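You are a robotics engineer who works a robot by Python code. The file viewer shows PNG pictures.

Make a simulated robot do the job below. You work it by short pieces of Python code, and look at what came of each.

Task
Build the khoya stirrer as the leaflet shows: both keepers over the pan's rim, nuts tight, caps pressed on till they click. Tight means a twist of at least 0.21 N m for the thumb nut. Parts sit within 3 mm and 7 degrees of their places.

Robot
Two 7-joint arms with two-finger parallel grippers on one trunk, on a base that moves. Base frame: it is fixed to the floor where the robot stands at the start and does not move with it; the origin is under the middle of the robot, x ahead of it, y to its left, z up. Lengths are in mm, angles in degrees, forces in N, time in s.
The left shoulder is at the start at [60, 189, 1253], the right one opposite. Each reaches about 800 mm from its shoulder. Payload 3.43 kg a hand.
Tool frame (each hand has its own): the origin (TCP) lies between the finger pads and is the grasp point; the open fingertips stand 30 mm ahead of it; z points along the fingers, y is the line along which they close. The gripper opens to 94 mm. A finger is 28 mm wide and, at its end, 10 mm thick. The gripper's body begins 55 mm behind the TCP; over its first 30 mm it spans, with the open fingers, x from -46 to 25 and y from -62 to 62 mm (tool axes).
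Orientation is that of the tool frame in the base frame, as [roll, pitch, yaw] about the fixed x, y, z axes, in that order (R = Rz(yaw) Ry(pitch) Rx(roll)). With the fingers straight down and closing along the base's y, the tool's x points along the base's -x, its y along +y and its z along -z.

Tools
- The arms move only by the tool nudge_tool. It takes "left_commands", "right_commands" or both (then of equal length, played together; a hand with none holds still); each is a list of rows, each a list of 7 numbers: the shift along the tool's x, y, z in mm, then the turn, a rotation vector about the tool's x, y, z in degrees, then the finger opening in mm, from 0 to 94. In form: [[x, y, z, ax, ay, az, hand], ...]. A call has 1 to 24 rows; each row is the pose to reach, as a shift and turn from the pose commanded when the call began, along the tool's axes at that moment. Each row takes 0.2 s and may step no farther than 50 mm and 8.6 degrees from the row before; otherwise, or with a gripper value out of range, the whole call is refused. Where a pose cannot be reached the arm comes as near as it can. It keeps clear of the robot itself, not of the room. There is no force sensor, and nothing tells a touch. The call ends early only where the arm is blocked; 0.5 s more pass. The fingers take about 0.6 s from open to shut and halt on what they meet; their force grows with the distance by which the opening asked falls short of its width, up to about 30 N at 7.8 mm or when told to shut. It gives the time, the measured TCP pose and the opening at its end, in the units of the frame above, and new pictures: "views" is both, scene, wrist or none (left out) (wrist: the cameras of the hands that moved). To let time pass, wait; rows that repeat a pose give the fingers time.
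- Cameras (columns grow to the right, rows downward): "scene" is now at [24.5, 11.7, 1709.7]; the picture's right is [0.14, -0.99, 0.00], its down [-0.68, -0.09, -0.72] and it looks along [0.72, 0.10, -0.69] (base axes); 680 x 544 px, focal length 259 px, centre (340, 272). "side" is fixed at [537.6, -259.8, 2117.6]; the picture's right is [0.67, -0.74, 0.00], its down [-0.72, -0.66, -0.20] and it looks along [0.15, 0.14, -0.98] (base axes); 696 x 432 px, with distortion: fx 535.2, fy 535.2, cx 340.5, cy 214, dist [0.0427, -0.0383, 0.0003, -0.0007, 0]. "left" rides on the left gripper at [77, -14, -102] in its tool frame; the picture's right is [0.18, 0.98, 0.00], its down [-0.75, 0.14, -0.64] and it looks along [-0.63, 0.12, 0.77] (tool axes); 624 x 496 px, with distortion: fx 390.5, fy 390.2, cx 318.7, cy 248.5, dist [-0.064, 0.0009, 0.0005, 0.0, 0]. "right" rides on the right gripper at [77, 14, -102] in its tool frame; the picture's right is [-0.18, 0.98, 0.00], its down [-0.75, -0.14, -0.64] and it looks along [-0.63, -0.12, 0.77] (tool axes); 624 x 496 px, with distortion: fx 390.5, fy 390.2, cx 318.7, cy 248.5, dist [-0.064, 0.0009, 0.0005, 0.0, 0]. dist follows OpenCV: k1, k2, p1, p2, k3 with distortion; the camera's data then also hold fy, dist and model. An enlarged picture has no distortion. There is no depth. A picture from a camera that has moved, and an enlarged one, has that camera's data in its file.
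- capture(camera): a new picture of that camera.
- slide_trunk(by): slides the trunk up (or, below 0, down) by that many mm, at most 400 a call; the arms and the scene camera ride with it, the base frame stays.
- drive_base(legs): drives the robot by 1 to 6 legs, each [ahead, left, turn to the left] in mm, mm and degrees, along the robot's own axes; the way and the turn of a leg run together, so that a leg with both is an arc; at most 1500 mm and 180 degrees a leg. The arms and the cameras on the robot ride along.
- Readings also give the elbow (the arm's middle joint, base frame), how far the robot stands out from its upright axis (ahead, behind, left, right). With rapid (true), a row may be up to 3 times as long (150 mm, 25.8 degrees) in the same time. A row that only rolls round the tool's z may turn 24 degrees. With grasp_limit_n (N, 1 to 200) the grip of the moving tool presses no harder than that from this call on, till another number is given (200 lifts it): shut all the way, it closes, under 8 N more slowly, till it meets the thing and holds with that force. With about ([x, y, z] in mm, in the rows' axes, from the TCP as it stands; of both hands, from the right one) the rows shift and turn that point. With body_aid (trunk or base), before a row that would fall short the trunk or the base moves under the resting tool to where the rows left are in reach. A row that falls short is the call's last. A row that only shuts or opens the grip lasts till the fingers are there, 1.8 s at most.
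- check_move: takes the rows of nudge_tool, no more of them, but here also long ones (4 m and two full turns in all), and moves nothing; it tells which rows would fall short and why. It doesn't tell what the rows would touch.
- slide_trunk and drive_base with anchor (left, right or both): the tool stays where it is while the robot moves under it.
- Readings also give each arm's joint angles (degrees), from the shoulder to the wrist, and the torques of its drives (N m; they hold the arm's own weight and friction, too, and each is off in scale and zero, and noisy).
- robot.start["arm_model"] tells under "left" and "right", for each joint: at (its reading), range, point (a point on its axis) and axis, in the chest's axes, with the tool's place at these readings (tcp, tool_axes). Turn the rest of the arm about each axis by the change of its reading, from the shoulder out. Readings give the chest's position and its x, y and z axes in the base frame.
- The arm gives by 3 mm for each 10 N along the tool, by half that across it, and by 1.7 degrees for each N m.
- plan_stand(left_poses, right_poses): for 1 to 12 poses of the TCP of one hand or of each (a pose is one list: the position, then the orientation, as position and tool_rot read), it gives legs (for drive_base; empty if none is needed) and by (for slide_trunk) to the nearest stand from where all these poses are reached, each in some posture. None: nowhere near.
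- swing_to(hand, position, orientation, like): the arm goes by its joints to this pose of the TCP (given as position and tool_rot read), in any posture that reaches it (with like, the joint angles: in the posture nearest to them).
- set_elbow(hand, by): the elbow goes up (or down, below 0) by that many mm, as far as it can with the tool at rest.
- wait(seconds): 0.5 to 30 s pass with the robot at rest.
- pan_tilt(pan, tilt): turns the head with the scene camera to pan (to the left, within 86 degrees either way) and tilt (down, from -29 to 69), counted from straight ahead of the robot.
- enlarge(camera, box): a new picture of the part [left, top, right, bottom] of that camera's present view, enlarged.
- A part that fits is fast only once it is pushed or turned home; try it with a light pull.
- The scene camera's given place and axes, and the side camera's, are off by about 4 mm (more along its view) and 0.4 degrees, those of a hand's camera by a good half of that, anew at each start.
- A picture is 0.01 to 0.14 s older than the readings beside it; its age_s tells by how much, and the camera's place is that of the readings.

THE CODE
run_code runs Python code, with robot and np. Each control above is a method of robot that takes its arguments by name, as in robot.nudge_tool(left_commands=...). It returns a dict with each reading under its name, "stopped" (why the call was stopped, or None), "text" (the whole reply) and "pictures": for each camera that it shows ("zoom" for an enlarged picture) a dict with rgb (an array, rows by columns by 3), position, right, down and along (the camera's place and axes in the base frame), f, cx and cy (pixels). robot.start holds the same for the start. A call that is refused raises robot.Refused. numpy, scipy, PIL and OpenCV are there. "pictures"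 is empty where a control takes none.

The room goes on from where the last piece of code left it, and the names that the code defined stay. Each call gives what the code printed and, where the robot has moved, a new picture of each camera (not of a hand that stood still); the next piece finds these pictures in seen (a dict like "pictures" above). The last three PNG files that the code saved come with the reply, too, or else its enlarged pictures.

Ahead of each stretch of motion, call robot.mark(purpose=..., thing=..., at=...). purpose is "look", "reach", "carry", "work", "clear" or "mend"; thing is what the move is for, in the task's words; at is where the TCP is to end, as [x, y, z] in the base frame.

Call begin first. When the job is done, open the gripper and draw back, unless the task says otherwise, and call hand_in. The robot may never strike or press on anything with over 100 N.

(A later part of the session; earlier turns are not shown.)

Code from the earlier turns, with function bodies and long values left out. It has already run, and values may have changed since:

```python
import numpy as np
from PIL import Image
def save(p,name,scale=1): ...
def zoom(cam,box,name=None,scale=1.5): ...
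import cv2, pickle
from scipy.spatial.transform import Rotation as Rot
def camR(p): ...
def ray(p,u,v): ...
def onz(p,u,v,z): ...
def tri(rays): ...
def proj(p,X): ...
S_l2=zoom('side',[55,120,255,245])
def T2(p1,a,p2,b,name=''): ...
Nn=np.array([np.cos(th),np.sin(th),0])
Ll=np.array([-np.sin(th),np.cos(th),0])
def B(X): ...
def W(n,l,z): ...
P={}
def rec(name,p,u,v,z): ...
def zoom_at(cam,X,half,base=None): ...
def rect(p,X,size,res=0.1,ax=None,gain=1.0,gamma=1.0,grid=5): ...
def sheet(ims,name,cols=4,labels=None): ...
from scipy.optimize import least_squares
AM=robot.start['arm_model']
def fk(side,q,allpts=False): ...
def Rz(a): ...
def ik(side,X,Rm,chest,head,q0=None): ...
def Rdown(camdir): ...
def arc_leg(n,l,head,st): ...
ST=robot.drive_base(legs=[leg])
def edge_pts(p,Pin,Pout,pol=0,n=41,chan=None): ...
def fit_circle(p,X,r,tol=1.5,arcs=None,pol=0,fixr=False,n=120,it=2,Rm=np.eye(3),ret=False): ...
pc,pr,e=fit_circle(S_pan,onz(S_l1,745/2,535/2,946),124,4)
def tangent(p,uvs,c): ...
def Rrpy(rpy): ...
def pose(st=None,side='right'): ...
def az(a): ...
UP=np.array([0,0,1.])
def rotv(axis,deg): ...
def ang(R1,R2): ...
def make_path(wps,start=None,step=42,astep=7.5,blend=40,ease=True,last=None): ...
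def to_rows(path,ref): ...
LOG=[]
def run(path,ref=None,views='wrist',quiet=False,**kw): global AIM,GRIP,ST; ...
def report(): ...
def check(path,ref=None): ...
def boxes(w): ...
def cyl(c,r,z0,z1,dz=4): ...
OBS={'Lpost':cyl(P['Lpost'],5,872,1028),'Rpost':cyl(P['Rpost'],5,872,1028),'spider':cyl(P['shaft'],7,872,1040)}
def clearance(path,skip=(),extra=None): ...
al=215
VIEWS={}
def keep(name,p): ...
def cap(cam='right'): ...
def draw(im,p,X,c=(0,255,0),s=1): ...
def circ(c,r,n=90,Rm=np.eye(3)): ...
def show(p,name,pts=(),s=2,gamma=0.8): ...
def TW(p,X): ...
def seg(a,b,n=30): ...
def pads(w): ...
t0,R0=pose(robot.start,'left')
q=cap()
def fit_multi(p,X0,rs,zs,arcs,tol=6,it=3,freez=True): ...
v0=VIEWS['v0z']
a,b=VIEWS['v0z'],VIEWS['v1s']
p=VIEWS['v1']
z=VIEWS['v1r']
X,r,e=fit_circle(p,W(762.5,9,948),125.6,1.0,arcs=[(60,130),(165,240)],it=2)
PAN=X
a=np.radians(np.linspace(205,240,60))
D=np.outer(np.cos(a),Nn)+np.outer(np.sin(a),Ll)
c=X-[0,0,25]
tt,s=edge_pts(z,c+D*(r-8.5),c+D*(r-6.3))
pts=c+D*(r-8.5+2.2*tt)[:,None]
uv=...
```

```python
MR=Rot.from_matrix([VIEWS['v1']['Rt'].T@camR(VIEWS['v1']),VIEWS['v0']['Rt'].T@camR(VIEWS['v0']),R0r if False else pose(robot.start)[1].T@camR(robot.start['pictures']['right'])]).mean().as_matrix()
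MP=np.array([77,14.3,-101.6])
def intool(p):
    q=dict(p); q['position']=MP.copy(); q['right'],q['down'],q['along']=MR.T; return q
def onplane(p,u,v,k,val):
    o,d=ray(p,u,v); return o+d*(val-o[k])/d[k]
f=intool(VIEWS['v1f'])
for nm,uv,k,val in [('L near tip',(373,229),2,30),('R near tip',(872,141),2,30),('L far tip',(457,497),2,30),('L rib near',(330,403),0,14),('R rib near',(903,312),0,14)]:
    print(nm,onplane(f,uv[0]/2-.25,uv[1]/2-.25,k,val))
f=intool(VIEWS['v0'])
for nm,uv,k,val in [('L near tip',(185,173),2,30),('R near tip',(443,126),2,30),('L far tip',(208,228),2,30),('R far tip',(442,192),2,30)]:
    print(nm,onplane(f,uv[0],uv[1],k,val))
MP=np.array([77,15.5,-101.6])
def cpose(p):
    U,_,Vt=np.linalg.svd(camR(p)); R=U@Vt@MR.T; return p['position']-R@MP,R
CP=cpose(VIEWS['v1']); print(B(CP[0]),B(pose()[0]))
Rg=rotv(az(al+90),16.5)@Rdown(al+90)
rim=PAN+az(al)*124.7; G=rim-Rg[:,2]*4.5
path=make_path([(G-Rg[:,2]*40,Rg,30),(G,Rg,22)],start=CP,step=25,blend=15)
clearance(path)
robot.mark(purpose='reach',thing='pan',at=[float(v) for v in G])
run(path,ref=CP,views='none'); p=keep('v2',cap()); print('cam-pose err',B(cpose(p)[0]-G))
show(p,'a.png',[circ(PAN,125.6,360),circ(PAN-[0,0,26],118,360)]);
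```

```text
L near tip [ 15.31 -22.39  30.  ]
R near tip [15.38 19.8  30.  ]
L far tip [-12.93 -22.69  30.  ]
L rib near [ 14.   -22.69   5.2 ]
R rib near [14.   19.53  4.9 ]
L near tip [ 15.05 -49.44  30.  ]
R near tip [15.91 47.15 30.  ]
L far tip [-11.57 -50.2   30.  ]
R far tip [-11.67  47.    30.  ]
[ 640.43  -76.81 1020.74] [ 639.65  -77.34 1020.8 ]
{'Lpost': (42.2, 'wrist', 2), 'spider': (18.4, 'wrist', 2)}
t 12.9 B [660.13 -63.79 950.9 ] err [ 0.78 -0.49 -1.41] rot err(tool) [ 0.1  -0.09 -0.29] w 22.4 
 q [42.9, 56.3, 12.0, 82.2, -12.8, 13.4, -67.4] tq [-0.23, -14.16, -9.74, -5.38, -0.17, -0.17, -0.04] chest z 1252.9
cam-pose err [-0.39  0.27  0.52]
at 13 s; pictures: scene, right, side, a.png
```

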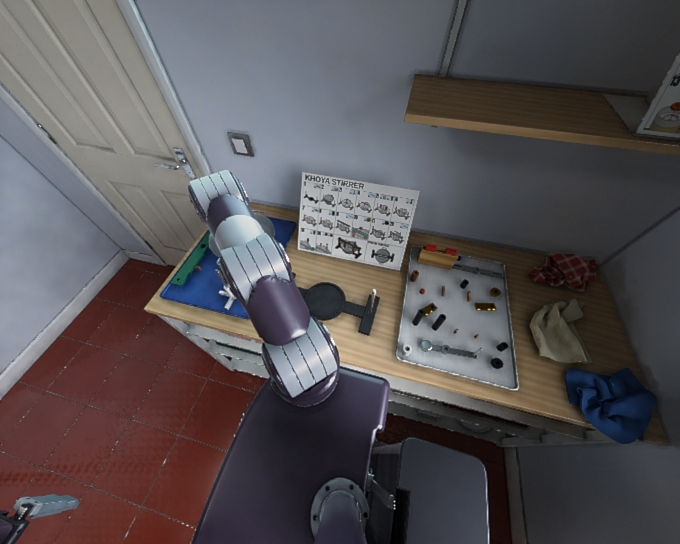

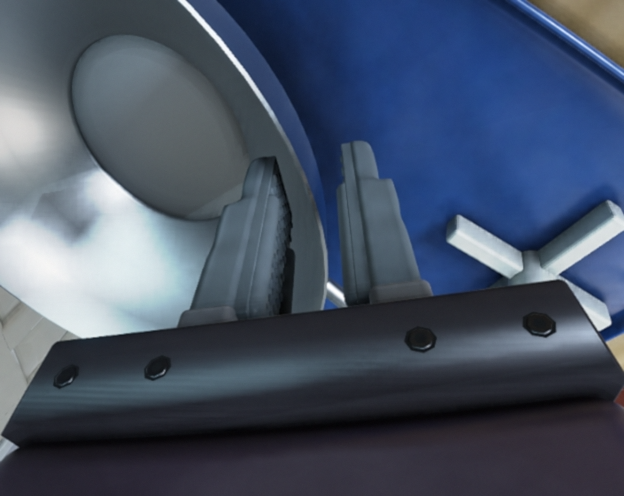

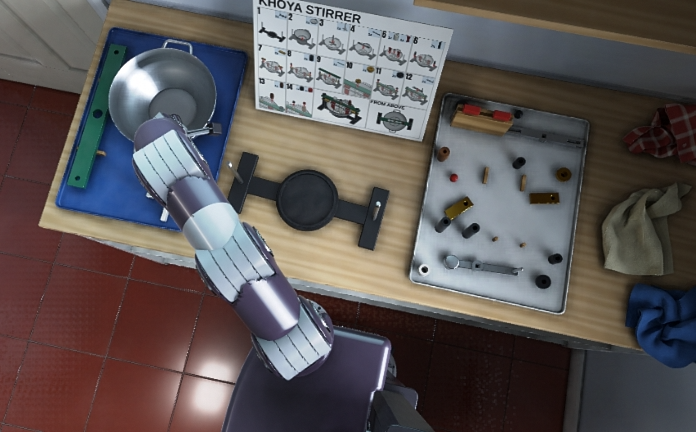

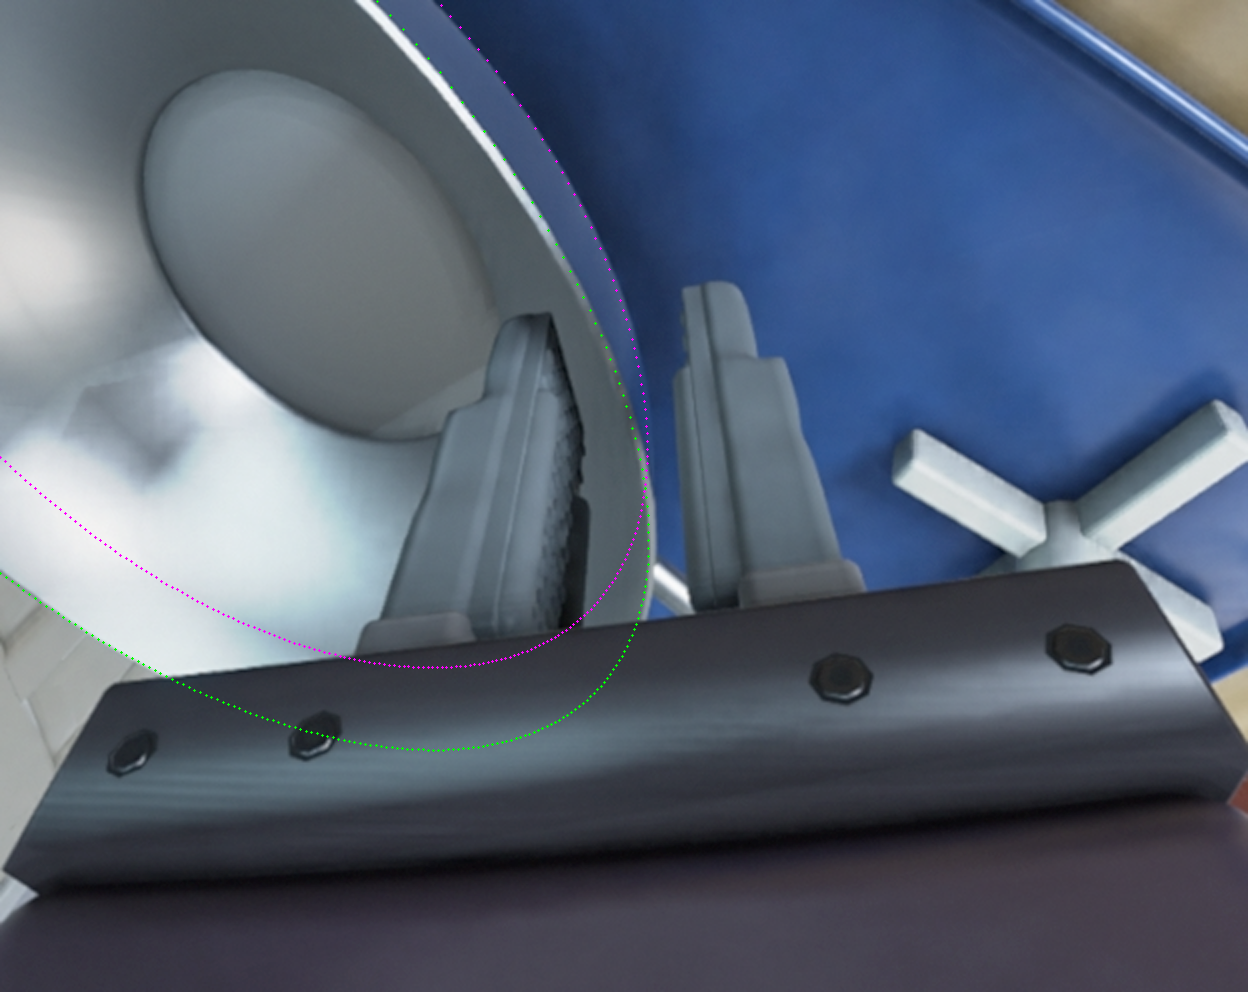

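```python
CP=cpose(VIEWS['v2']); tq0=np.array(ST['right_joint torques'])
robot.mark(purpose='carry',thing='pan',at=[float(v) for v in W(495,-425,955)])
p0,R0=CP
path=[(p0,R0,0),(p0+UP*2,R0,0),(p0+UP*10,R0,0),(p0+UP*24,R0,0),(p0+UP*35,R0,0)]
run(path,ref=CP,views='none'); p=keep('v3',cap()); CP3=cpose(p)
print('dtq',np.array(ST['right_joint torques'])-tq0, B(CP3[0]-p0), np.degrees(Rot.from_matrix(R0.T@CP3[1]).as_rotvec()))
mv=lambda X: (np.atleast_2d(X)-p0)@R0@CP3[1].T+CP3[0]
show(p,'a.png',[mv(circ(PAN,125.6,360)),mv(circ(PAN-[0,0,26],118,360)),mv(circ(PAN-[0,0,77],58.3,180))]);
```

```text
t 14.6 B [658.96 -64.37 985.8 ] err [ 0.01 -1.33 -2.03] rot err(tool) [-1.34  0.01  0.06] w 7.0 
 q [42.9, 52.1, 10.2, 84.2, -8.5, 18.7, -71.8] tq [0.12, -18.13, -13.52, -9.64, -0.26, -1.11, -0.03] chest z 1252.7
dtq [ 0.35 -3.97 -3.78 -4.26 -0.09 -0.94  0.01] [ 2.53 -0.58 33.81] [-1.58  0.1   0.02]
at 15 s; pictures: scene, right, side, a.png
```

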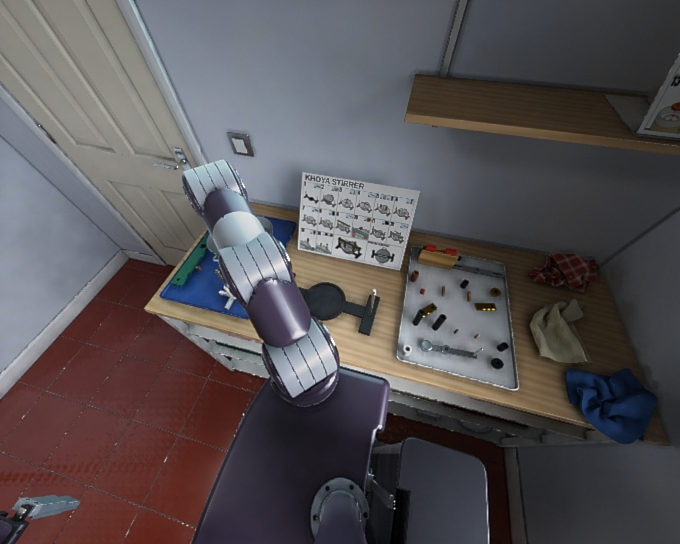

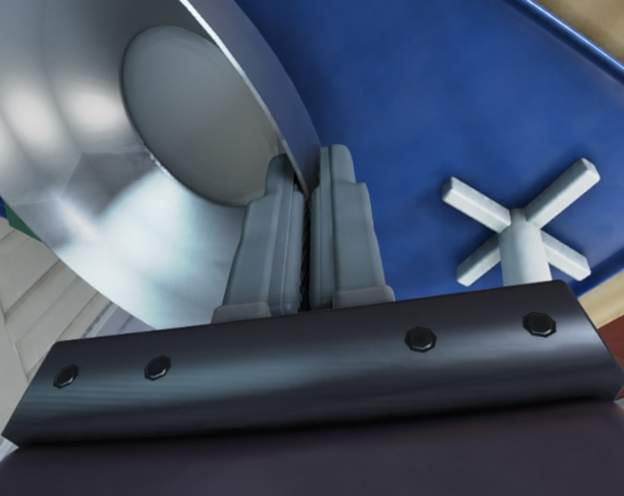

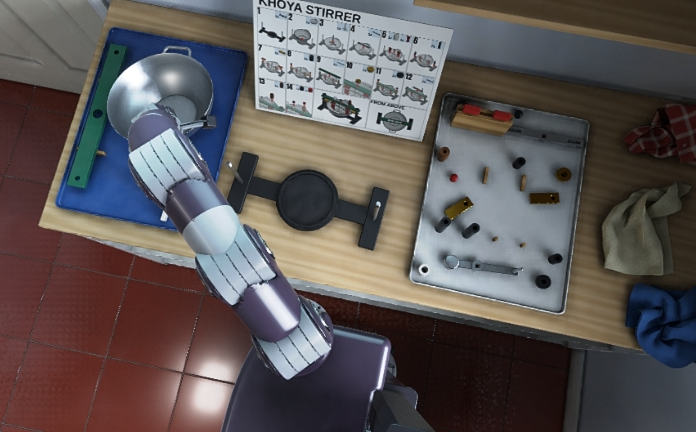

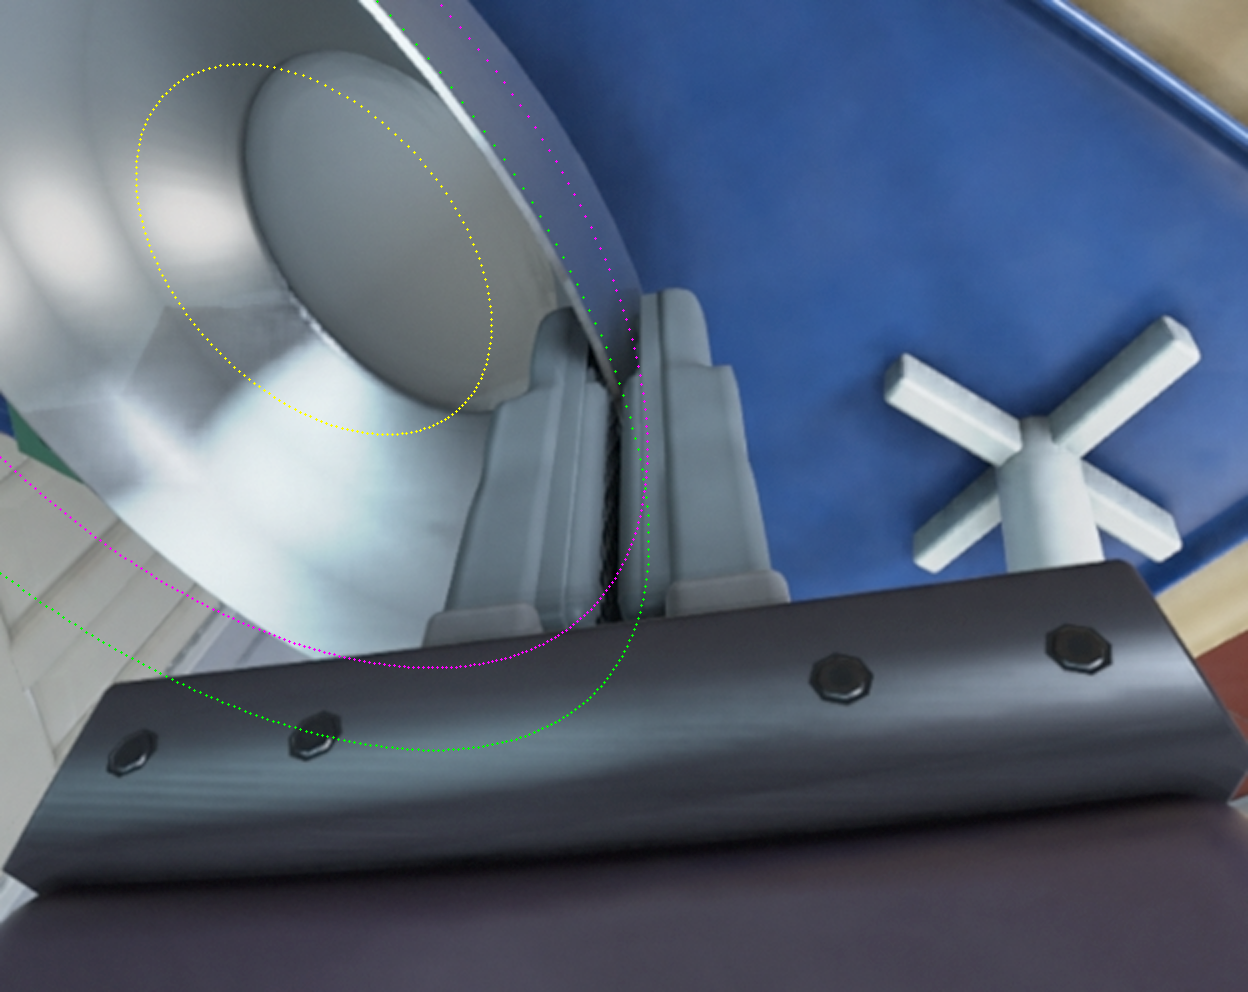

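```python
p=VIEWS['v3']
rimpts=np.array([(378,0),(440,80),(485,143),(530,213),(570,280),(597,340),(320,658),(215,590),(100,497),(35,430)])/2
flpts=np.array([(330,50),(275,68),(245,140),(255,220),(290,288),(350,358),(420,400),(470,411),(400,68)])/2
def cdist(p,uvs,c,Rm,r):
    out=[]
    for u,v in uvs:
        o,d=ray(p,u,v); n=Rm[:,2]; X=o+d*((c-o)@n)/(d@n); out.append((np.linalg.norm(X-c)-r)*abs(d@n))
    return np.array(out)
def f(v):
    Rm=Rot.from_rotvec([v[3],v[4],0]).as_matrix(); c=v[:3]
    return np.r_[cdist(p,rimpts,c,Rm,125.6),cdist(p,flpts,c-Rm[:,2]*77,Rm,58.3)]
s=least_squares(f,np.r_[PAN+UP*15,0,0]); print(B(s.x[:3]),np.degrees(B([s.x[3],s.x[4],0])),s.fun)
Rm=Rot.from_rotvec([s.x[3],s.x[4],0]).as_matrix(); print('lowest',circ(s.x[:3]-Rm[:,2]*77,58.3,90,Rm)[:,2].min(),'was',948-77)
for L in LOG[-3:]: print(L['right_joint angles'],L['right_joint torques'])
```

```text
[760.18  10.43 956.63] [-7.2   9.15  0.  ] [ 0.46 -0.02 -0.16 -0.21  0.08 -0.14 -0.37 -0.77  0.22  0.17  0.18  0.16 -0.39  0.24  0.01  0.54  0.33  0.54  0.48]
lowest 869.4490190765492 was 871
[42.2, 44.6, 10.8, 91.7, -9.6, 18.5, -69.6] [0.19, -13.7, -9.36, -5.05, -0.06, -0.14, -0.1]
[42.9, 56.3, 12.0, 82.2, -12.8, 13.4, -67.4] [-0.23, -14.16, -9.74, -5.38, -0.17, -0.17, -0.04]
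[42.9, 52.1, 10.2, 84.2, -8.5, 18.7, -71.8] [0.12, -18.13, -13.52, -9.64, -0.26, -1.11, -0.03]
at 15 s; pictures: none, as the robot has not moved
```

```python
OFF=W(4.5,3.5,0)
OBS['Lpost']=cyl(P['Lpost']+OFF,5,872,1028);OBS['Rpost']=cyl(P['Rpost']+OFF,5,872,1028);OBS['spider']=cyl(W(540.3,-41,0),7,872,1040)
def boxes(w):
    return {'f1':([-14,w/2,-55],[14,w/2+12,30]),'f2':([-14,-w/2-12,-55],[14,-w/2,30]),'f1b':([-14,w/2,-55],[14,w/2+22,12]),'f2b':([-14,-w/2-22,-55],[14,-w/2,12]),
            'body':([-46,-62,-85],[25,62,-55]),'body2':([-62,-62,-125],[35,62,-85]),'wrist':([-48,-48,-240],[48,48,-100]),'cam':([62,-5,-135],[108,36,-87]),'brk':([25,0,-150],[80,28,-105])}
def pan_grasp(c,al,tilt=33):
    R=rotv(az(al+90),tilt)@Rdown(al+90)
    cr=c+az(al)*118.3-UP*26            # first crease, outer face
    yo=R[:,1] if R[:,1]@az(al)>0 else -R[:,1]
    return cr-R[:,2]*3-yo*4.8,R
for a_ in (208,212,215,218,222):
    G,Rg=pan_grasp(PAN,a_); print(a_,B(G)); clearance([(G-Rg[:,2]*20,Rg,34),(G,Rg,30),(G+UP*100,Rg,10)][1:])
RING=P['ring']+OFF; RING[2]=950
for a_ in (208,):
    G2,R2=pan_grasp(RING,a_); print(B(G2))
    print(ik('right',G2,R2,np.array(ST['chest position']),120.1))
    G,Rg=pan_grasp(PAN,215)
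    check([(G,Rg,10),(G+UP*190,Rg,10),(G2+UP*190,R2,10),(G2+UP*90,R2,10),(G2,R2,10)])
```

```text
208 [660.2  -45.46 927.13]
{'Lpost': (5.0, 'cam', 0), 'spider': (0.0, 'body2', 0)}
212 [664.25 -52.47 927.13]
{'Lpost': (10.6, 'cam', 0), 'spider': (6.5, 'body2', 1)}
215 [667.6  -57.53 927.13]
{'Lpost': (14.7, 'cam', 0), 'spider': (17.7, 'body2', 0)}
218 [671.21 -62.41 927.13]
{'Lpost': (18.5, 'cam', 0), 'spider': (20.6, 'body2', 0)}
222 [676.41 -68.6  927.13]
{'Lpost': (6.5, 'wrist', 0), 'spider': (22.6, 'body2', 0)}
[ 500.44 -417.12  929.13]
(array([111.67,  16.9 ,  76.98, 111.87, 148.05,  52.71,  64.9 ]), np.float64(0.0009822096772292028))
5 rows; right hand would fall short: row 3, 4, 5 (row 3: joint 2, 5 at its end (1 is at the shoulder); short by 199.0 mm and 4.0 degrees; another posture of the arm reaches the last pose; with body_aid the robot looks for a place from which the rows are in reach)
at 15 s; pictures: scene, side
```

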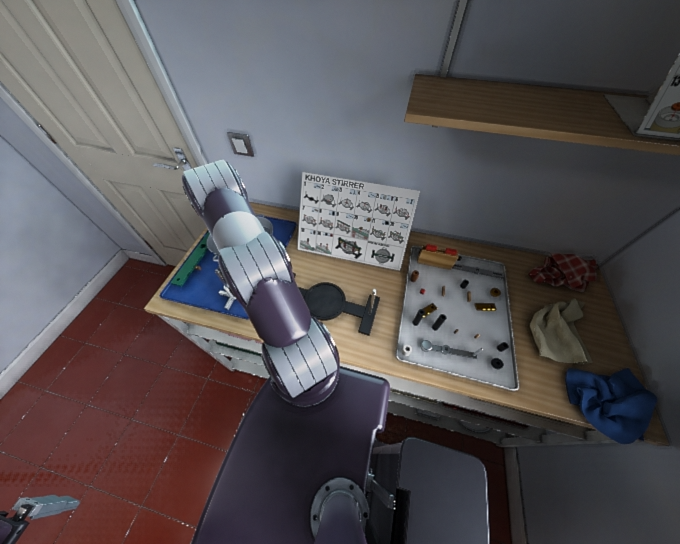

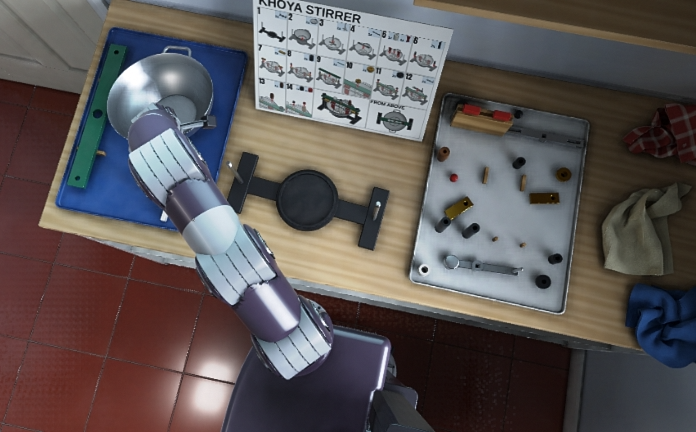

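```python
def ik_path(path,chest,head,q0=None):
    q=np.array(ST['right_joint angles']) if q0 is None else q0; out=[]
    for p,R,g in path:
        q,e=ik('right',p,R,np.array(chest,float),head,q); out.append((q,e))
    return out
G,Rg=pan_grasp(PAN,217.5); G2,R2=pan_grasp(RING,211)
ch=np.array(ST['chest position'])
for dn,dl in [(-100,0),(-130,0),(-130,-60),(-160,0),(-100,-150)]:
    d=W(dn,dl,0)
    pa=make_path([(G+UP*195,Rg,10),(G2+UP*195-d,R2,10),(G2-d,R2,10)],start=(G,Rg,10))
    o=ik_path(pa,ch,120.1); Q=np.array([q for q,e in o]); print(dn,dl,'max err',round(max(e for q,e in o),2),'min',Q.min(0).round(),'max',Q.max(0).round(),'end',Q[-1].round())
    q,e=ik('right',W(540.3,-41,1035),Rdown(270),ch+d,120.1); print('   spider',q.round(),round(e,1))
```

```text
-100 0 max err 61.85 min [  43.  -18.  -12.   69.   18.  -15. -172.] max [  96.   56.   95.  117.   88.   19. -101.] end [  94.   -6.   95.   69.   50.   12. -172.]
   spider [ 41.  53.  12.  64.  -0.  51. -42.] 0.0
-130 0 max err 53.54 min [  43.  -18.  -12.   61.   18.  -15. -172.] max [  97.   56.   95.  121.   88.   21. -101.] end [  94.   -1.   95.   61.   50.   14. -172.]
   spider [ 43.  59.   8.  58.  -0.  55. -44.] 0.0
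-130 -60 max err 47.91 min [  43.  -18.  -12.   63.   18.  -15. -172.] max [  85.   56.   95.  120.   89.   14. -101.] end [  83.   -1.   95.   63.   60.    9. -172.]
   spider [ 39.  73. -12.  60.  -0.  55. -40.] 17.1
-160 0 max err 44.8 min [  43.  -18.  -12.   53.   18.  -15. -172.] max [  98.   56.   95.  120.   88.   24. -101.] end [  95.    4.   95.   53.   50.   16. -172.]
   spider [ 45.  71. -12.  65.  -0.  55. -47.] 6.9
-100 -150 max err 44.09 min [  43.  -18.  -12.   65.   18.  -15. -172.] max [  64.   56.   95.  121.   89.    3. -101.] end [  63.   -2.   95.   65.   78.    1. -172.]
   spider [ 32.  79. -12.  47.  -0.  55. -33.] 43.1
at 15 s; pictures: none, as the robot has not moved
```

```python
lo,hi=np.array(AM['right']['range']).T
for dn,dl,dz in [(-130,-100,0),(-130,-150,0),(-130,-200,0),(-100,-200,0),(-160,-150,0),(-160,-200,0),(-130,-100,100),(-130,-150,100),(-100,-150,100),(-100,-200,100),(-130,0,100),(-180,-60,100),(-60,-250,100)]:
    d=W(dn,dl,dz)
    pa=make_path([(G+UP*(195-dz),Rg,10),(G2+UP*195-d,R2,10),(G2-d,R2,10)],start=(G,Rg,10))
    q0,_=ik('right',G,Rg,ch,120.1,np.array(ST['right_joint angles']))
    o=ik_path(pa,ch,120.1,q0); Q=np.array([q for q,e in o]); print(dn,dl,dz,'err',round(max(e for q,e in o),1),'min',Q.min(0).round(),'max',Q.max(0).round(),'end',Q[-1].round())
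```

```text
-130 -100 0 err 43.2 min [  43.  -18.  -12.   62.   18.  -15. -172.] max [  77.   56.   95.  120.   89.   10. -101.] end [  75.   -0.   95.   62.   67.    6. -172.]
-130 -150 0 err 35.9 min [  43.  -18.  -12.   59.   18.  -15. -172.] max [  67.   56.   95.  116.   89.    5. -101.] end [  66.    2.   95.   59.   75.    2. -172.]
-130 -200 0 err 3.9 min [  43.  -14.  -12.   76.   -0.  -23. -172.] max [ 58.  56.  77. 119.  89.  -0. -90.] end [ 58.  16.  77.  76.  -0. -23. -90.]
-100 -200 0 err 2.8 min [  43.  -18.  -12.   71.    5.  -21. -172.] max [ 55.  56.  92. 120.  89.  -3. -92.] end [ 55.   5.  92.  71.   5. -21. -92.]
-160 -150 0 err 27.3 min [  43.  -18.  -12.   52.   18.  -15. -172.] max [  70.   56.   95.  121.   88.    7. -101.] end [  68.    7.   95.   52.   73.    4. -172.]
-160 -200 0 err 18.6 min [  43.  -11.  -12.   47.   18.  -15. -172.] max [  61.   56.   95.  121.   89.    2. -101.] end [  60.   10.   95.   47.   80.    1. -172.]
-130 -100 100 err 0.0 min [  43.   28.   11.   92.  -18.  -50. -106.] max [ 78.  64.  33. 128.  23. -12. -89.] end [ 78.  64.  33. 101. -14. -50. -98.]
-130 -150 100 err 0.0 min [  43.   29.   11.   92.   -9.  -48. -106.] max [ 68.  65.  31. 124.  23. -12. -89.] end [ 68.  65.  31.  99.  -7. -48. -93.]
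-100 -150 100 err 0.0 min [  43.   27.   11.   92.   -6.  -53. -106.] max [ 65.  63.  35. 129.  23. -12. -90.] end [ 65.  63.  35. 102.  -5. -53. -93.]
-100 -200 100 err 0.0 min [  43.   30.   11.   92.    2.  -49. -106.] max [ 55.  64.  32. 125.  23. -12. -89.] end [ 55.  64.  32. 100.   2. -49. -89.]
-130 0 100 err 0.0 min [  43.   28.   11.   92.  -38.  -47. -107.] max [102.  65.  32. 131.  23. -11. -88.] end [ 102.   65.   32.  101.  -31.  -47. -107.]
-180 -60 100 err 0.0 min [  43.   32.   11.   92.  -32.  -41. -106.] max [ 88.  67.  26. 123.  23. -11. -84.] end [ 88.  67.  26.  97. -24. -41. -97.]
-60 -250 100 err 0.0 min [  40.   30.   11.   92.   13.  -48. -107.] max [ 43.  64.  31. 124.  25. -12. -84.] end [ 40.  64.  31.  99.  13. -48. -84.]
at 15 s; pictures: none, as the robot has not moved
```

```python
def lean(al,tilt,side=0):
    return rotv(az(al+90),tilt)@Rdown(al+90)@rotv([0,1,0],side)
def inplane_side(p,al,tilt,ch,head):
    sh=ch+Rz(head)@np.array(AM['right']['point'][1]); best=None
    for s in np.arange(-10,10,0.1):
        R=lean(al,tilt,s); w=p-R[:,2]*205-sh; e=abs(np.cross(w[:2]/np.linalg.norm(w[:2]),R[:2,2]))
        if best is None or e<best[0]: best=(e,s)
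    return best[1]
p0,R0=cpose(VIEWS['v2'])
G,Rg=pan_grasp(PAN,217.5)
w1=p0+az(215)*1; w2=G-Rg[:,2]*22+az(217)*-3
s1=inplane_side(w1,216,20,ch,120.1); s2=inplane_side(w2,217,30,ch,120.1); print(s1,s2)
start=(p0+UP*35,R0,0)
down=[(p0+UP*24,R0,0),(p0+UP*11,R0,0),(p0+UP*3,R0,0),(p0,R0,0),(p0,R0,30)]
re=make_path([(w1,lean(216,20,s1),34),(w2,lean(217,30,s2),36),(G,Rg,32)],start=(p0,R0,30),step=16,astep=3.5,blend=4)
o=ik_path(down+re,ch,120.1)
for (q,e),(pp,R,g) in zip(o[4:],(down+re)[4:]):
    prof=np.array([PAN+az(217)*r_-UP*d for r_,d in [(125.6,0),(118.3,26),(103.6,48.6),(83,66)]]); t=(prof-pp)@R
    print(q.round(),round(e,1),'wall y',t[:,1].round(),'z',t[:,2].round(),g)
clearance(re)
```

```text
-3.000000000000025 -3.6000000000000227
[ 43.  56.  12.  82. -13.  14. -67.] 0.0 wall y [  1.   1.  -7. -21.] z [ 5. 32. 58. 80.] 30
[ 43.  56.  13.  83. -11.  11. -70.] 0.0 wall y [  1.   2.  -6. -20.] z [ 5. 32. 58. 81.] 31.537345971564143
[ 44.  55.  14.  86.  -2.   5. -80.] 0.0 wall y [  0.   2.  -3. -17.] z [ 4. 31. 58. 81.] 34.0892162848023
[ 44.  57.   8.  92.   7.  -1. -89.] 0.0 wall y [  0.   4.  -0. -12.] z [ 2. 29. 55. 79.] 34.76024058513489
[ 45.  57.  10.  93.   1.  -7. -84.] 0.0 wall y [-0.  5.  3. -8.] z [-0. 26. 53. 78.] 35.428931537785836
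[ 45.  57.  11.  94.   3. -13. -87.] 0.0 wall y [-1.  6.  5. -4.] z [-5. 21. 48. 73.] 35.45258634560168
[ 44.  60.  10.  93.  12. -15. -95.] 0.0 wall y [-2.  5.  5. -3.] z [-17.   9.  36.  62.] 33.19757743097161
[ 43.  61.  10.  92.  16. -17. -99.] 0.0 wall y [-3.  5.  5. -3.] z [-23.   3.  30.  56.] 32.0
{'Lpost': (16.2, 'cam', 5), 'spider': (19.1, 'body2', 0)}
at 15 s; pictures: none, as the robot has not moved
```

```python
robot.mark(purpose='mend',thing='pan',at=[float(v) for v in G])
run(down+re,ref=AIM,views='none'); p=keep('v4',cap()); CP=cpose(p); print('cam-pose err',B(CP[0]-G),np.degrees(Rot.from_matrix(Rg.T@CP[1]).as_rotvec()))
X,r,e=fit_circle(p,PAN,125.6,4,arcs=[(95,135),(228,255)],fixr=True,it=3); print(B(X),e)
show(p,'a.png',[circ(PAN,125.6,360),circ(PAN-[0,0,26],118.3,360),circ(PAN-[0,0,48.6],103.6,360)]);
```

```text
t 17.7 B [671.79 -61.73 926.7 ] err [ 1.2  -0.12 -0.43] rot err(tool) [ 0.2  -0.22  0.03] w 31.5 
 q [43.1, 57.5, 17.1, 87.6, 15.7, -15.8, -98.2] tq [0.37, -13.63, -8.58, -4.57, -0.12, -0.51, -0.05] chest z 1252.8
cam-pose err [2.47 0.65 0.1 ] [ 0.1  -0.2   0.06]
[762.37   9.85 948.  ] 0.12364176667448135
at 18 s; pictures: scene, right, side, a.png
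```

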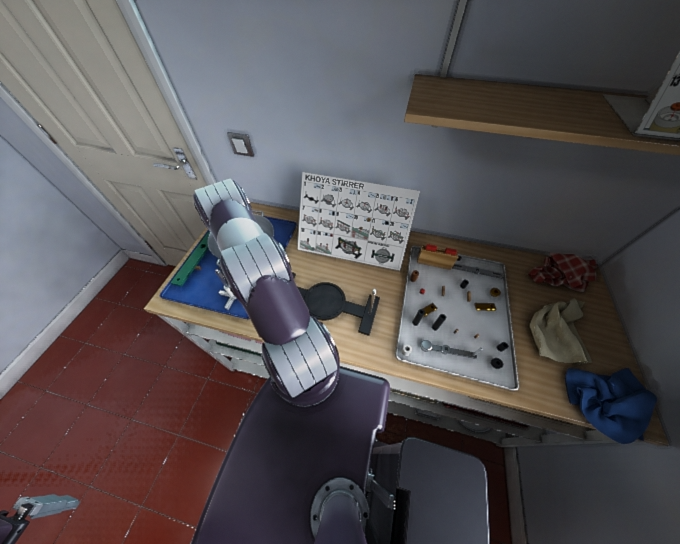

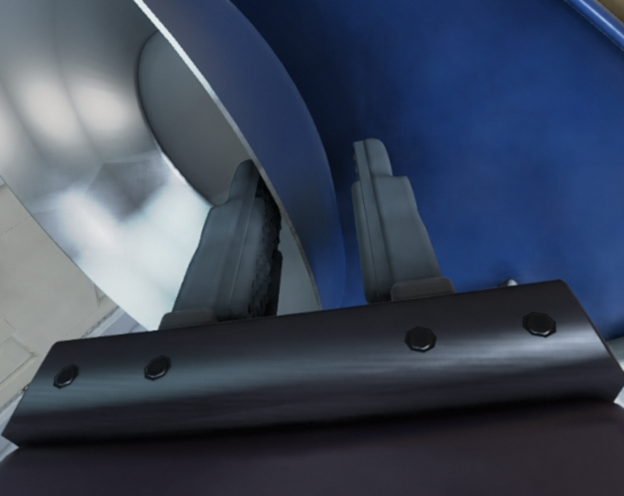

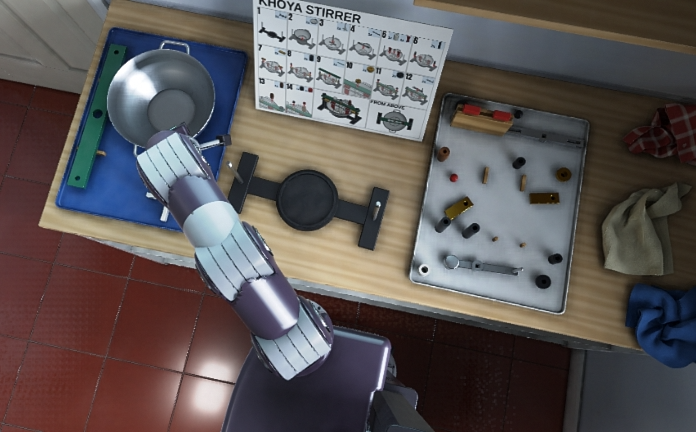

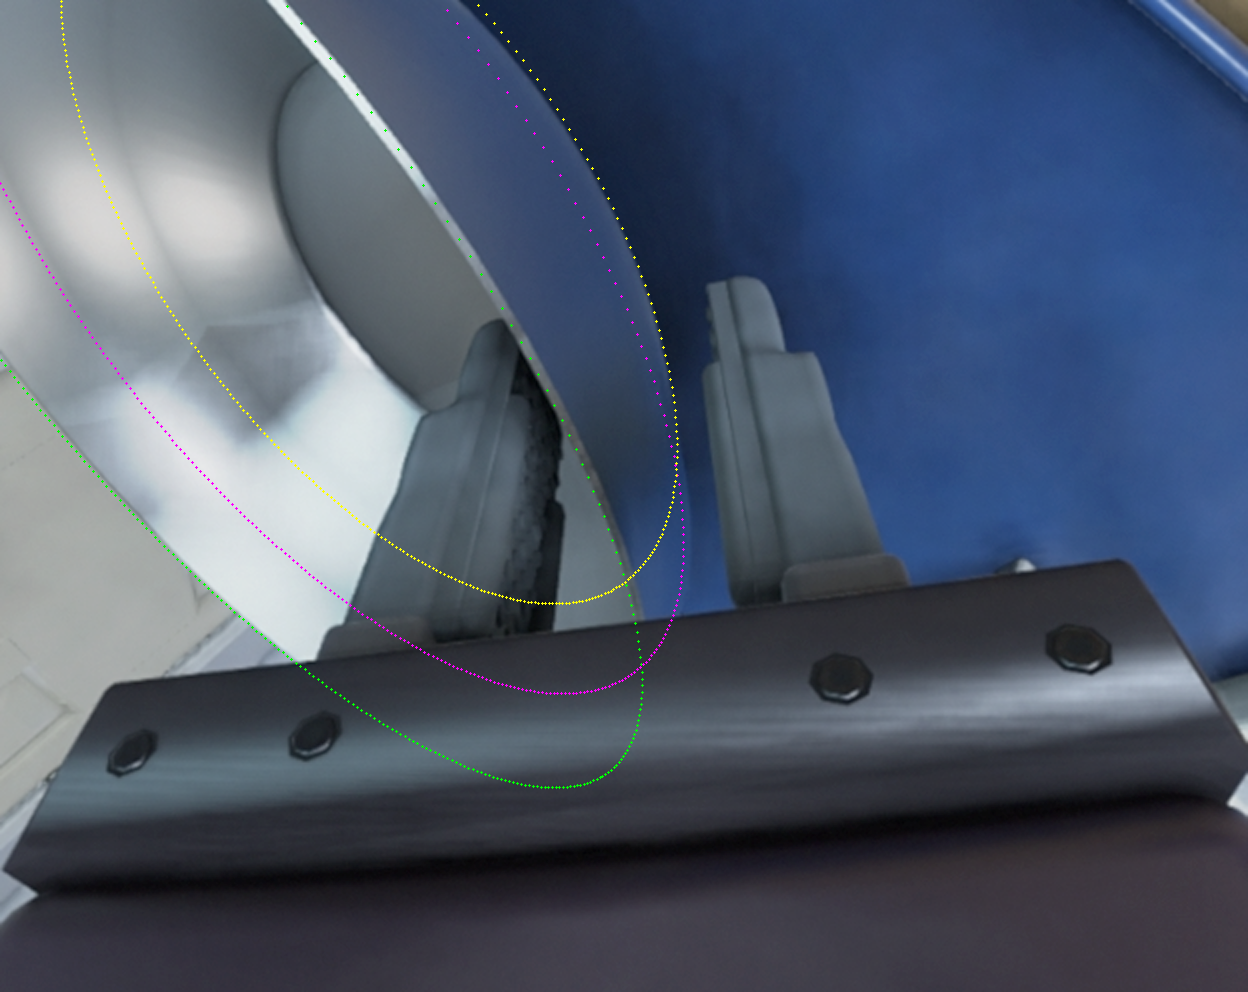

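```python
p0,R0=CP; PAN=X.copy()
robot.mark(purpose='carry',thing='pan',at=[float(v) for v in G2])
p1=p0+R0[:,1]*1.5
path=[(p1,R0,20),(p1,R0,0),(p1+UP*2,R0,0),(p1+UP*11,R0,0),(p1+UP*28,R0,0),(p1+UP*40,R0,0)]
run(path,ref=CP,views='none'); p=keep('v5',cap()); CP5=cpose(p)
print(B(CP5[0]-p1), np.degrees(Rot.from_matrix(R0.T@CP5[1]).as_rotvec()))
mv=lambda X: (np.atleast_2d(X)-p0)@R0@CP5[1].T+CP5[0]
show(p,'a.png',[mv(circ(PAN,125.6,360)),mv(circ(PAN-[0,0,26],118.3,360)),mv(circ(PAN-[0,0,77],58.3,180))]);
```

```text
t 20.3 B [667.03 -62.24 964.2 ] err [-5.03 -0.52 -2.21] rot err(tool) [-0.6   0.03  0.41] w 16.2 
 q [42.8, 51.4, 16.1, 92.5, 19.5, -13.3, -101.6] tq [0.48, -19.26, -13.4, -9.02, -0.06, -1.83, -0.01] chest z 1252.1
[-3.66 -0.16 38.93] [-0.63 -0.01  0.2 ]
at 20 s; pictures: scene, right, side, a.png
```

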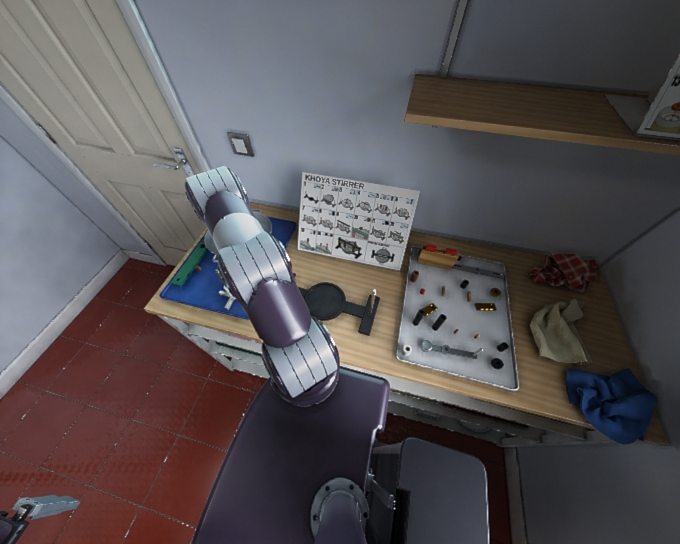

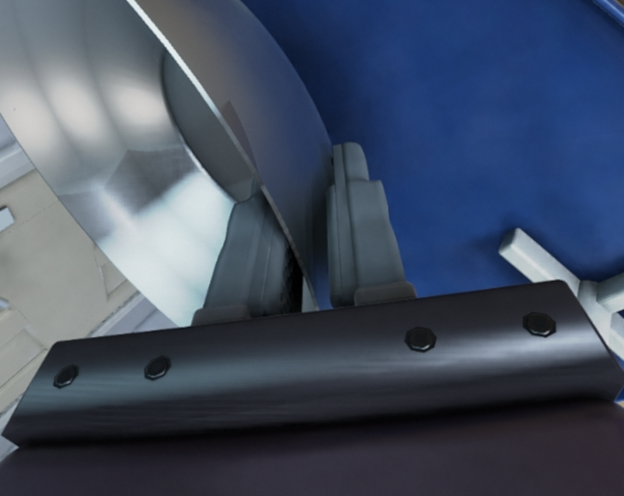

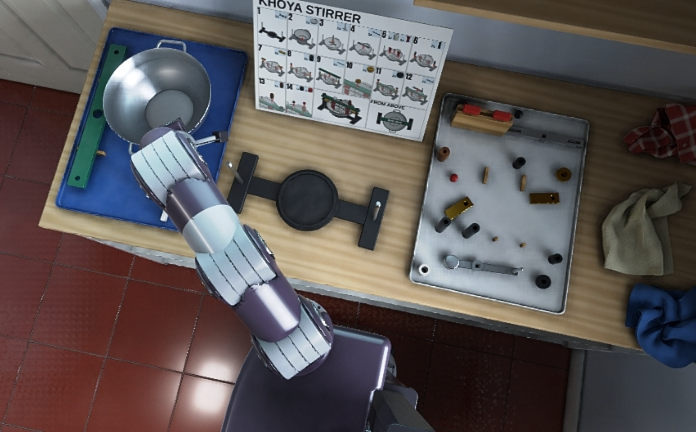

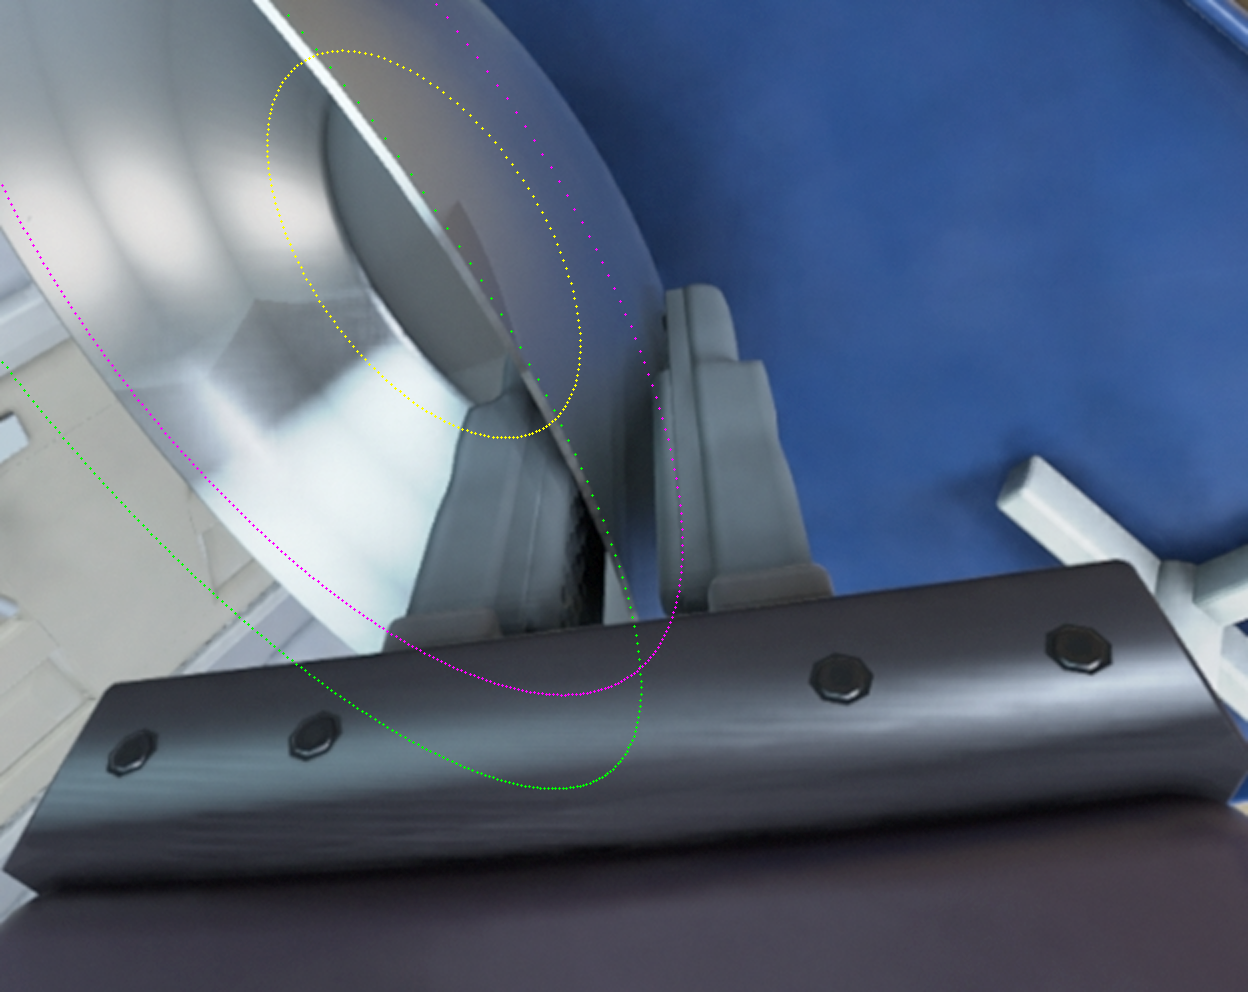

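```python
def refine_circles(p,c,Rm,specs,tol=2.0,it=3):
    """specs: (r, dz, arcs, pol); fit centre and tilt"""
    for k in range(it):
        obs=[]
        for r_,dz,arcs,pol in specs:
            a=np.radians(np.concatenate([np.linspace(s,e,int((e-s)/1.5)+2) for s,e in arcs])); D=(np.outer(np.cos(a),Nn)+np.outer(np.sin(a),Ll))@Rm.T
            cc=c+Rm[:,2]*dz; tt,s=edge_pts(p,cc+D*(r_-tol),cc+D*(r_+tol),pol); ok=s>0.3*np.median(s[s>0])
            obs.append((proj(p,(cc+D*(r_-tol+2*tol*tt)[:,None])[ok]),r_,dz))
        def f(v):
            R=Rot.from_rotvec([v[3],v[4],0]).as_matrix()@Rm
            return np.concatenate([cdist(p,uv,v[:3]+R[:,2]*dz,R,r_) for uv,r_,dz in obs])
        s=least_squares(f,np.r_[c,0,0],loss='cauchy',f_scale=0.2); c=s.x[:3]; Rm=Rot.from_rotvec([s.x[3],s.x[4],0]).as_matrix()@Rm; tol*=0.7
    return c,Rm,np.median(np.abs(s.fun))
p=VIEWS['v5']
rimpts=np.array([(272,0),(342,85),(432,215),(510,350),(575,470),(615,560),(380,652),(272,560),(190,483),(85,350),(5,235)])/2
flpts=np.array([(330,105),(324,160),(338,230),(372,290),(420,355),(465,400)])/2
def f(v):
    Rm=Rot.from_rotvec([v[3],v[4],0]).as_matrix(); c=v[:3]
    return np.r_[cdist(p,rimpts,c,Rm,125.6),cdist(p,flpts,c-Rm[:,2]*77,Rm,58.3)]
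s=least_squares(f,np.r_[PAN+UP*25,0,0]); print(B(s.x[:3]),np.degrees(B([s.x[3],s.x[4],0])),s.fun)
Rm=Rot.from_rotvec([s.x[3],s.x[4],0]).as_matrix(); print('lowest',circ(s.x[:3]-Rm[:,2]*77,58.3,90,Rm)[:,2].min(),'was',948-77)
c5,Rm5=s.x[:3],Rm
prof=np.array([c5+Rm@(az(217.5)*r_-UP*d) for r_,d in [(125.6,0),(119,26),(102.6,48.6),(83,66)]]); print((prof-CP5[0])@CP5[1])
q=cap(); print('creep px',np.abs(q['rgb'].astype(int)-p['rgb']).mean(), cv2.phaseCorrelate(p['rgb'][50:250,0:200,1].astype(float),q['rgb'][50:250,0:200,1].astype(float)))
sp=zoom('side',[65,25,265,155]); X,r,e=fit_circle(sp,c5-OFF,125,6,arcs=[(-100,120)],it=3); print(B(X+OFF),r,e); save(sp,'a.png',1.5)
```

```text
[758.77  20.85 967.62] [-3.87  2.84  0.  ] [ 1.03  0.8   0.04 -0.95 -0.75 -0.3  -1.31 -0.97  1.18  0.22  0.69 -0.34 -0.5   0.27 -0.96 -0.27  1.48]
lowest 886.0162526759225 was 871
[[-10.81  -3.95 -12.07]
 [-10.05   6.45  12.64]
 [ -9.4    6.98  40.55]
 [ -8.9    1.83  66.25]]
creep px 10.982814438585608 ((-0.012581858177910021, -0.005360436276319547), 0.9976283357336344)
[761.73  17.05 967.62] 122.61483631642923 0.6401694922977583
at 20 s; pictures: a.png
```

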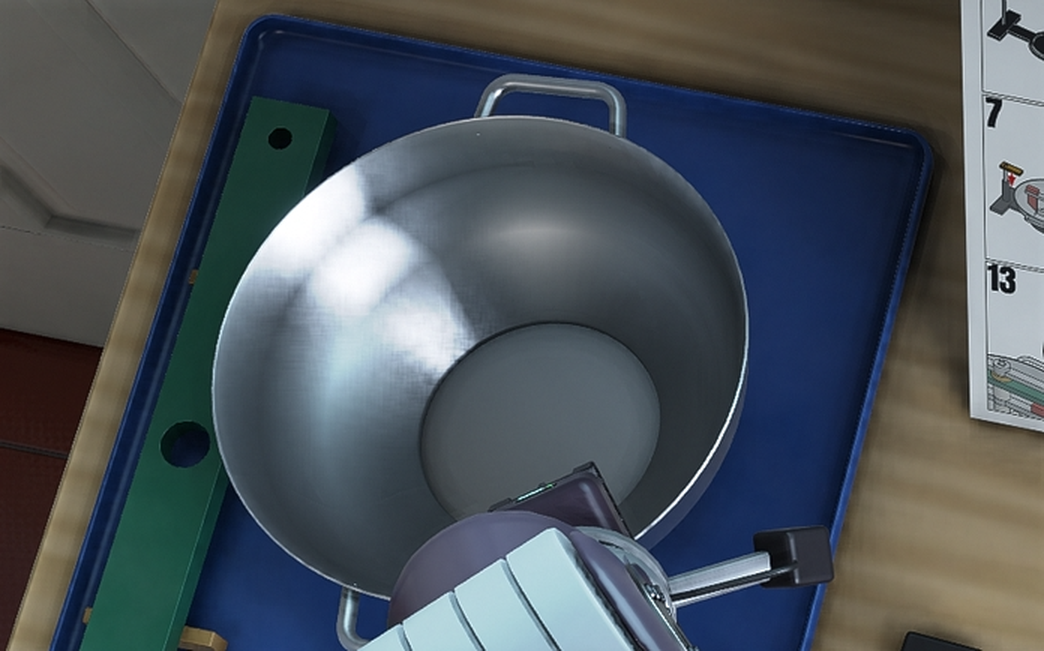

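```python
p=VIEWS['v5']
def snap(p,uvs,L=5,pol=0):
    """snap a hand-picked polyline to the strongest edge across it"""
    from scipy.ndimage import map_coordinates,gaussian_filter1d
    from scipy.interpolate import CubicSpline
    uvs=np.array(uvs,float); s=np.r_[0,np.cumsum(np.linalg.norm(np.diff(uvs,axis=0),axis=1))]; cs=CubicSpline(s,uvs)
    t=np.arange(0,s[-1],3.); c=cs(t); d=cs(t,1); n=np.c_[-d[:,1],d[:,0]]; n/=np.linalg.norm(n,axis=1)[:,None]
    k=np.arange(-L,L+.01,.25); Q=c[:,None]+k[None,:,None]*n[:,None]; im=np.sqrt(p['rgb']/255.)
    I=np.stack([map_coordinates(im[...,j],[Q[...,1],Q[...,0]],order=1,mode='nearest') for j in range(3)],-1)
    G=gaussian_filter1d(I,3,axis=1,order=1); g=np.linalg.norm(G,axis=2) if pol==0 else pol*G.sum(2)
    return c+k[g.argmax(1)][:,None]*n
e1=snap(p,rimpts[:6],5); e2=snap(p,rimpts[6:],5); e3=snap(p,flpts,4)
e4=snap(sp,np.array([(345,583),(262,515),(216,400),(232,290),(330,175),(480,117),(620,137),(715,220),(748,330),(725,440),(665,515)])/1.5,4)
sph=dict(sp); sph['position']=sp['position']+OFF
def f(v,use4=True):
    Rm=Rot.from_rotvec([v[3],v[4],0]).as_matrix(); c=v[:3]
    return np.r_[cdist(p,e1,c,Rm,125.6),cdist(p,e2,c,Rm,125.6),0.5*cdist(sph,e4,c,Rm,125.0)]
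s=least_squares(f,np.r_[c5,0,0],loss='cauchy',f_scale=0.3); print(B(s.x[:3]),np.degrees(B([s.x[3],s.x[4],0])),np.median(np.abs(s.fun)))
c5=s.x[:3];Rm5=Rot.from_rotvec([s.x[3],s.x[4],0]).as_matrix()
prof=np.array([c5+Rm5@(az(217.5)*r_-UP*d) for r_,d in [(125.6,0),(119,26),(102.6,48.6),(83,66)]]); print((prof-CP5[0])@CP5[1])
im=show(p,None,[circ(c5,125.6,360,Rm5),circ(c5-Rm5[:,2]*77,58.3,180,Rm5),circ(c5-Rm5[:,2]*48.6,102.6,360,Rm5)])
for u,v in np.vstack([e1,e2,e3]): cv2.circle(im,(int(2*u),int(2*v)),1,(255,0,0),-1)
Image.fromarray(im[:700,:800]).save('a.png')
```

```text
[751.59  11.5  974.13] [-4.37  4.09  0.  ] 0.1946430605416498
[[ -7.78   0.4  -25.96]
 [ -7.19  11.37  -1.48]
 [ -6.68  12.54  26.41]
 [ -6.29   7.97  52.22]]
at 20 s; pictures: a.png
```

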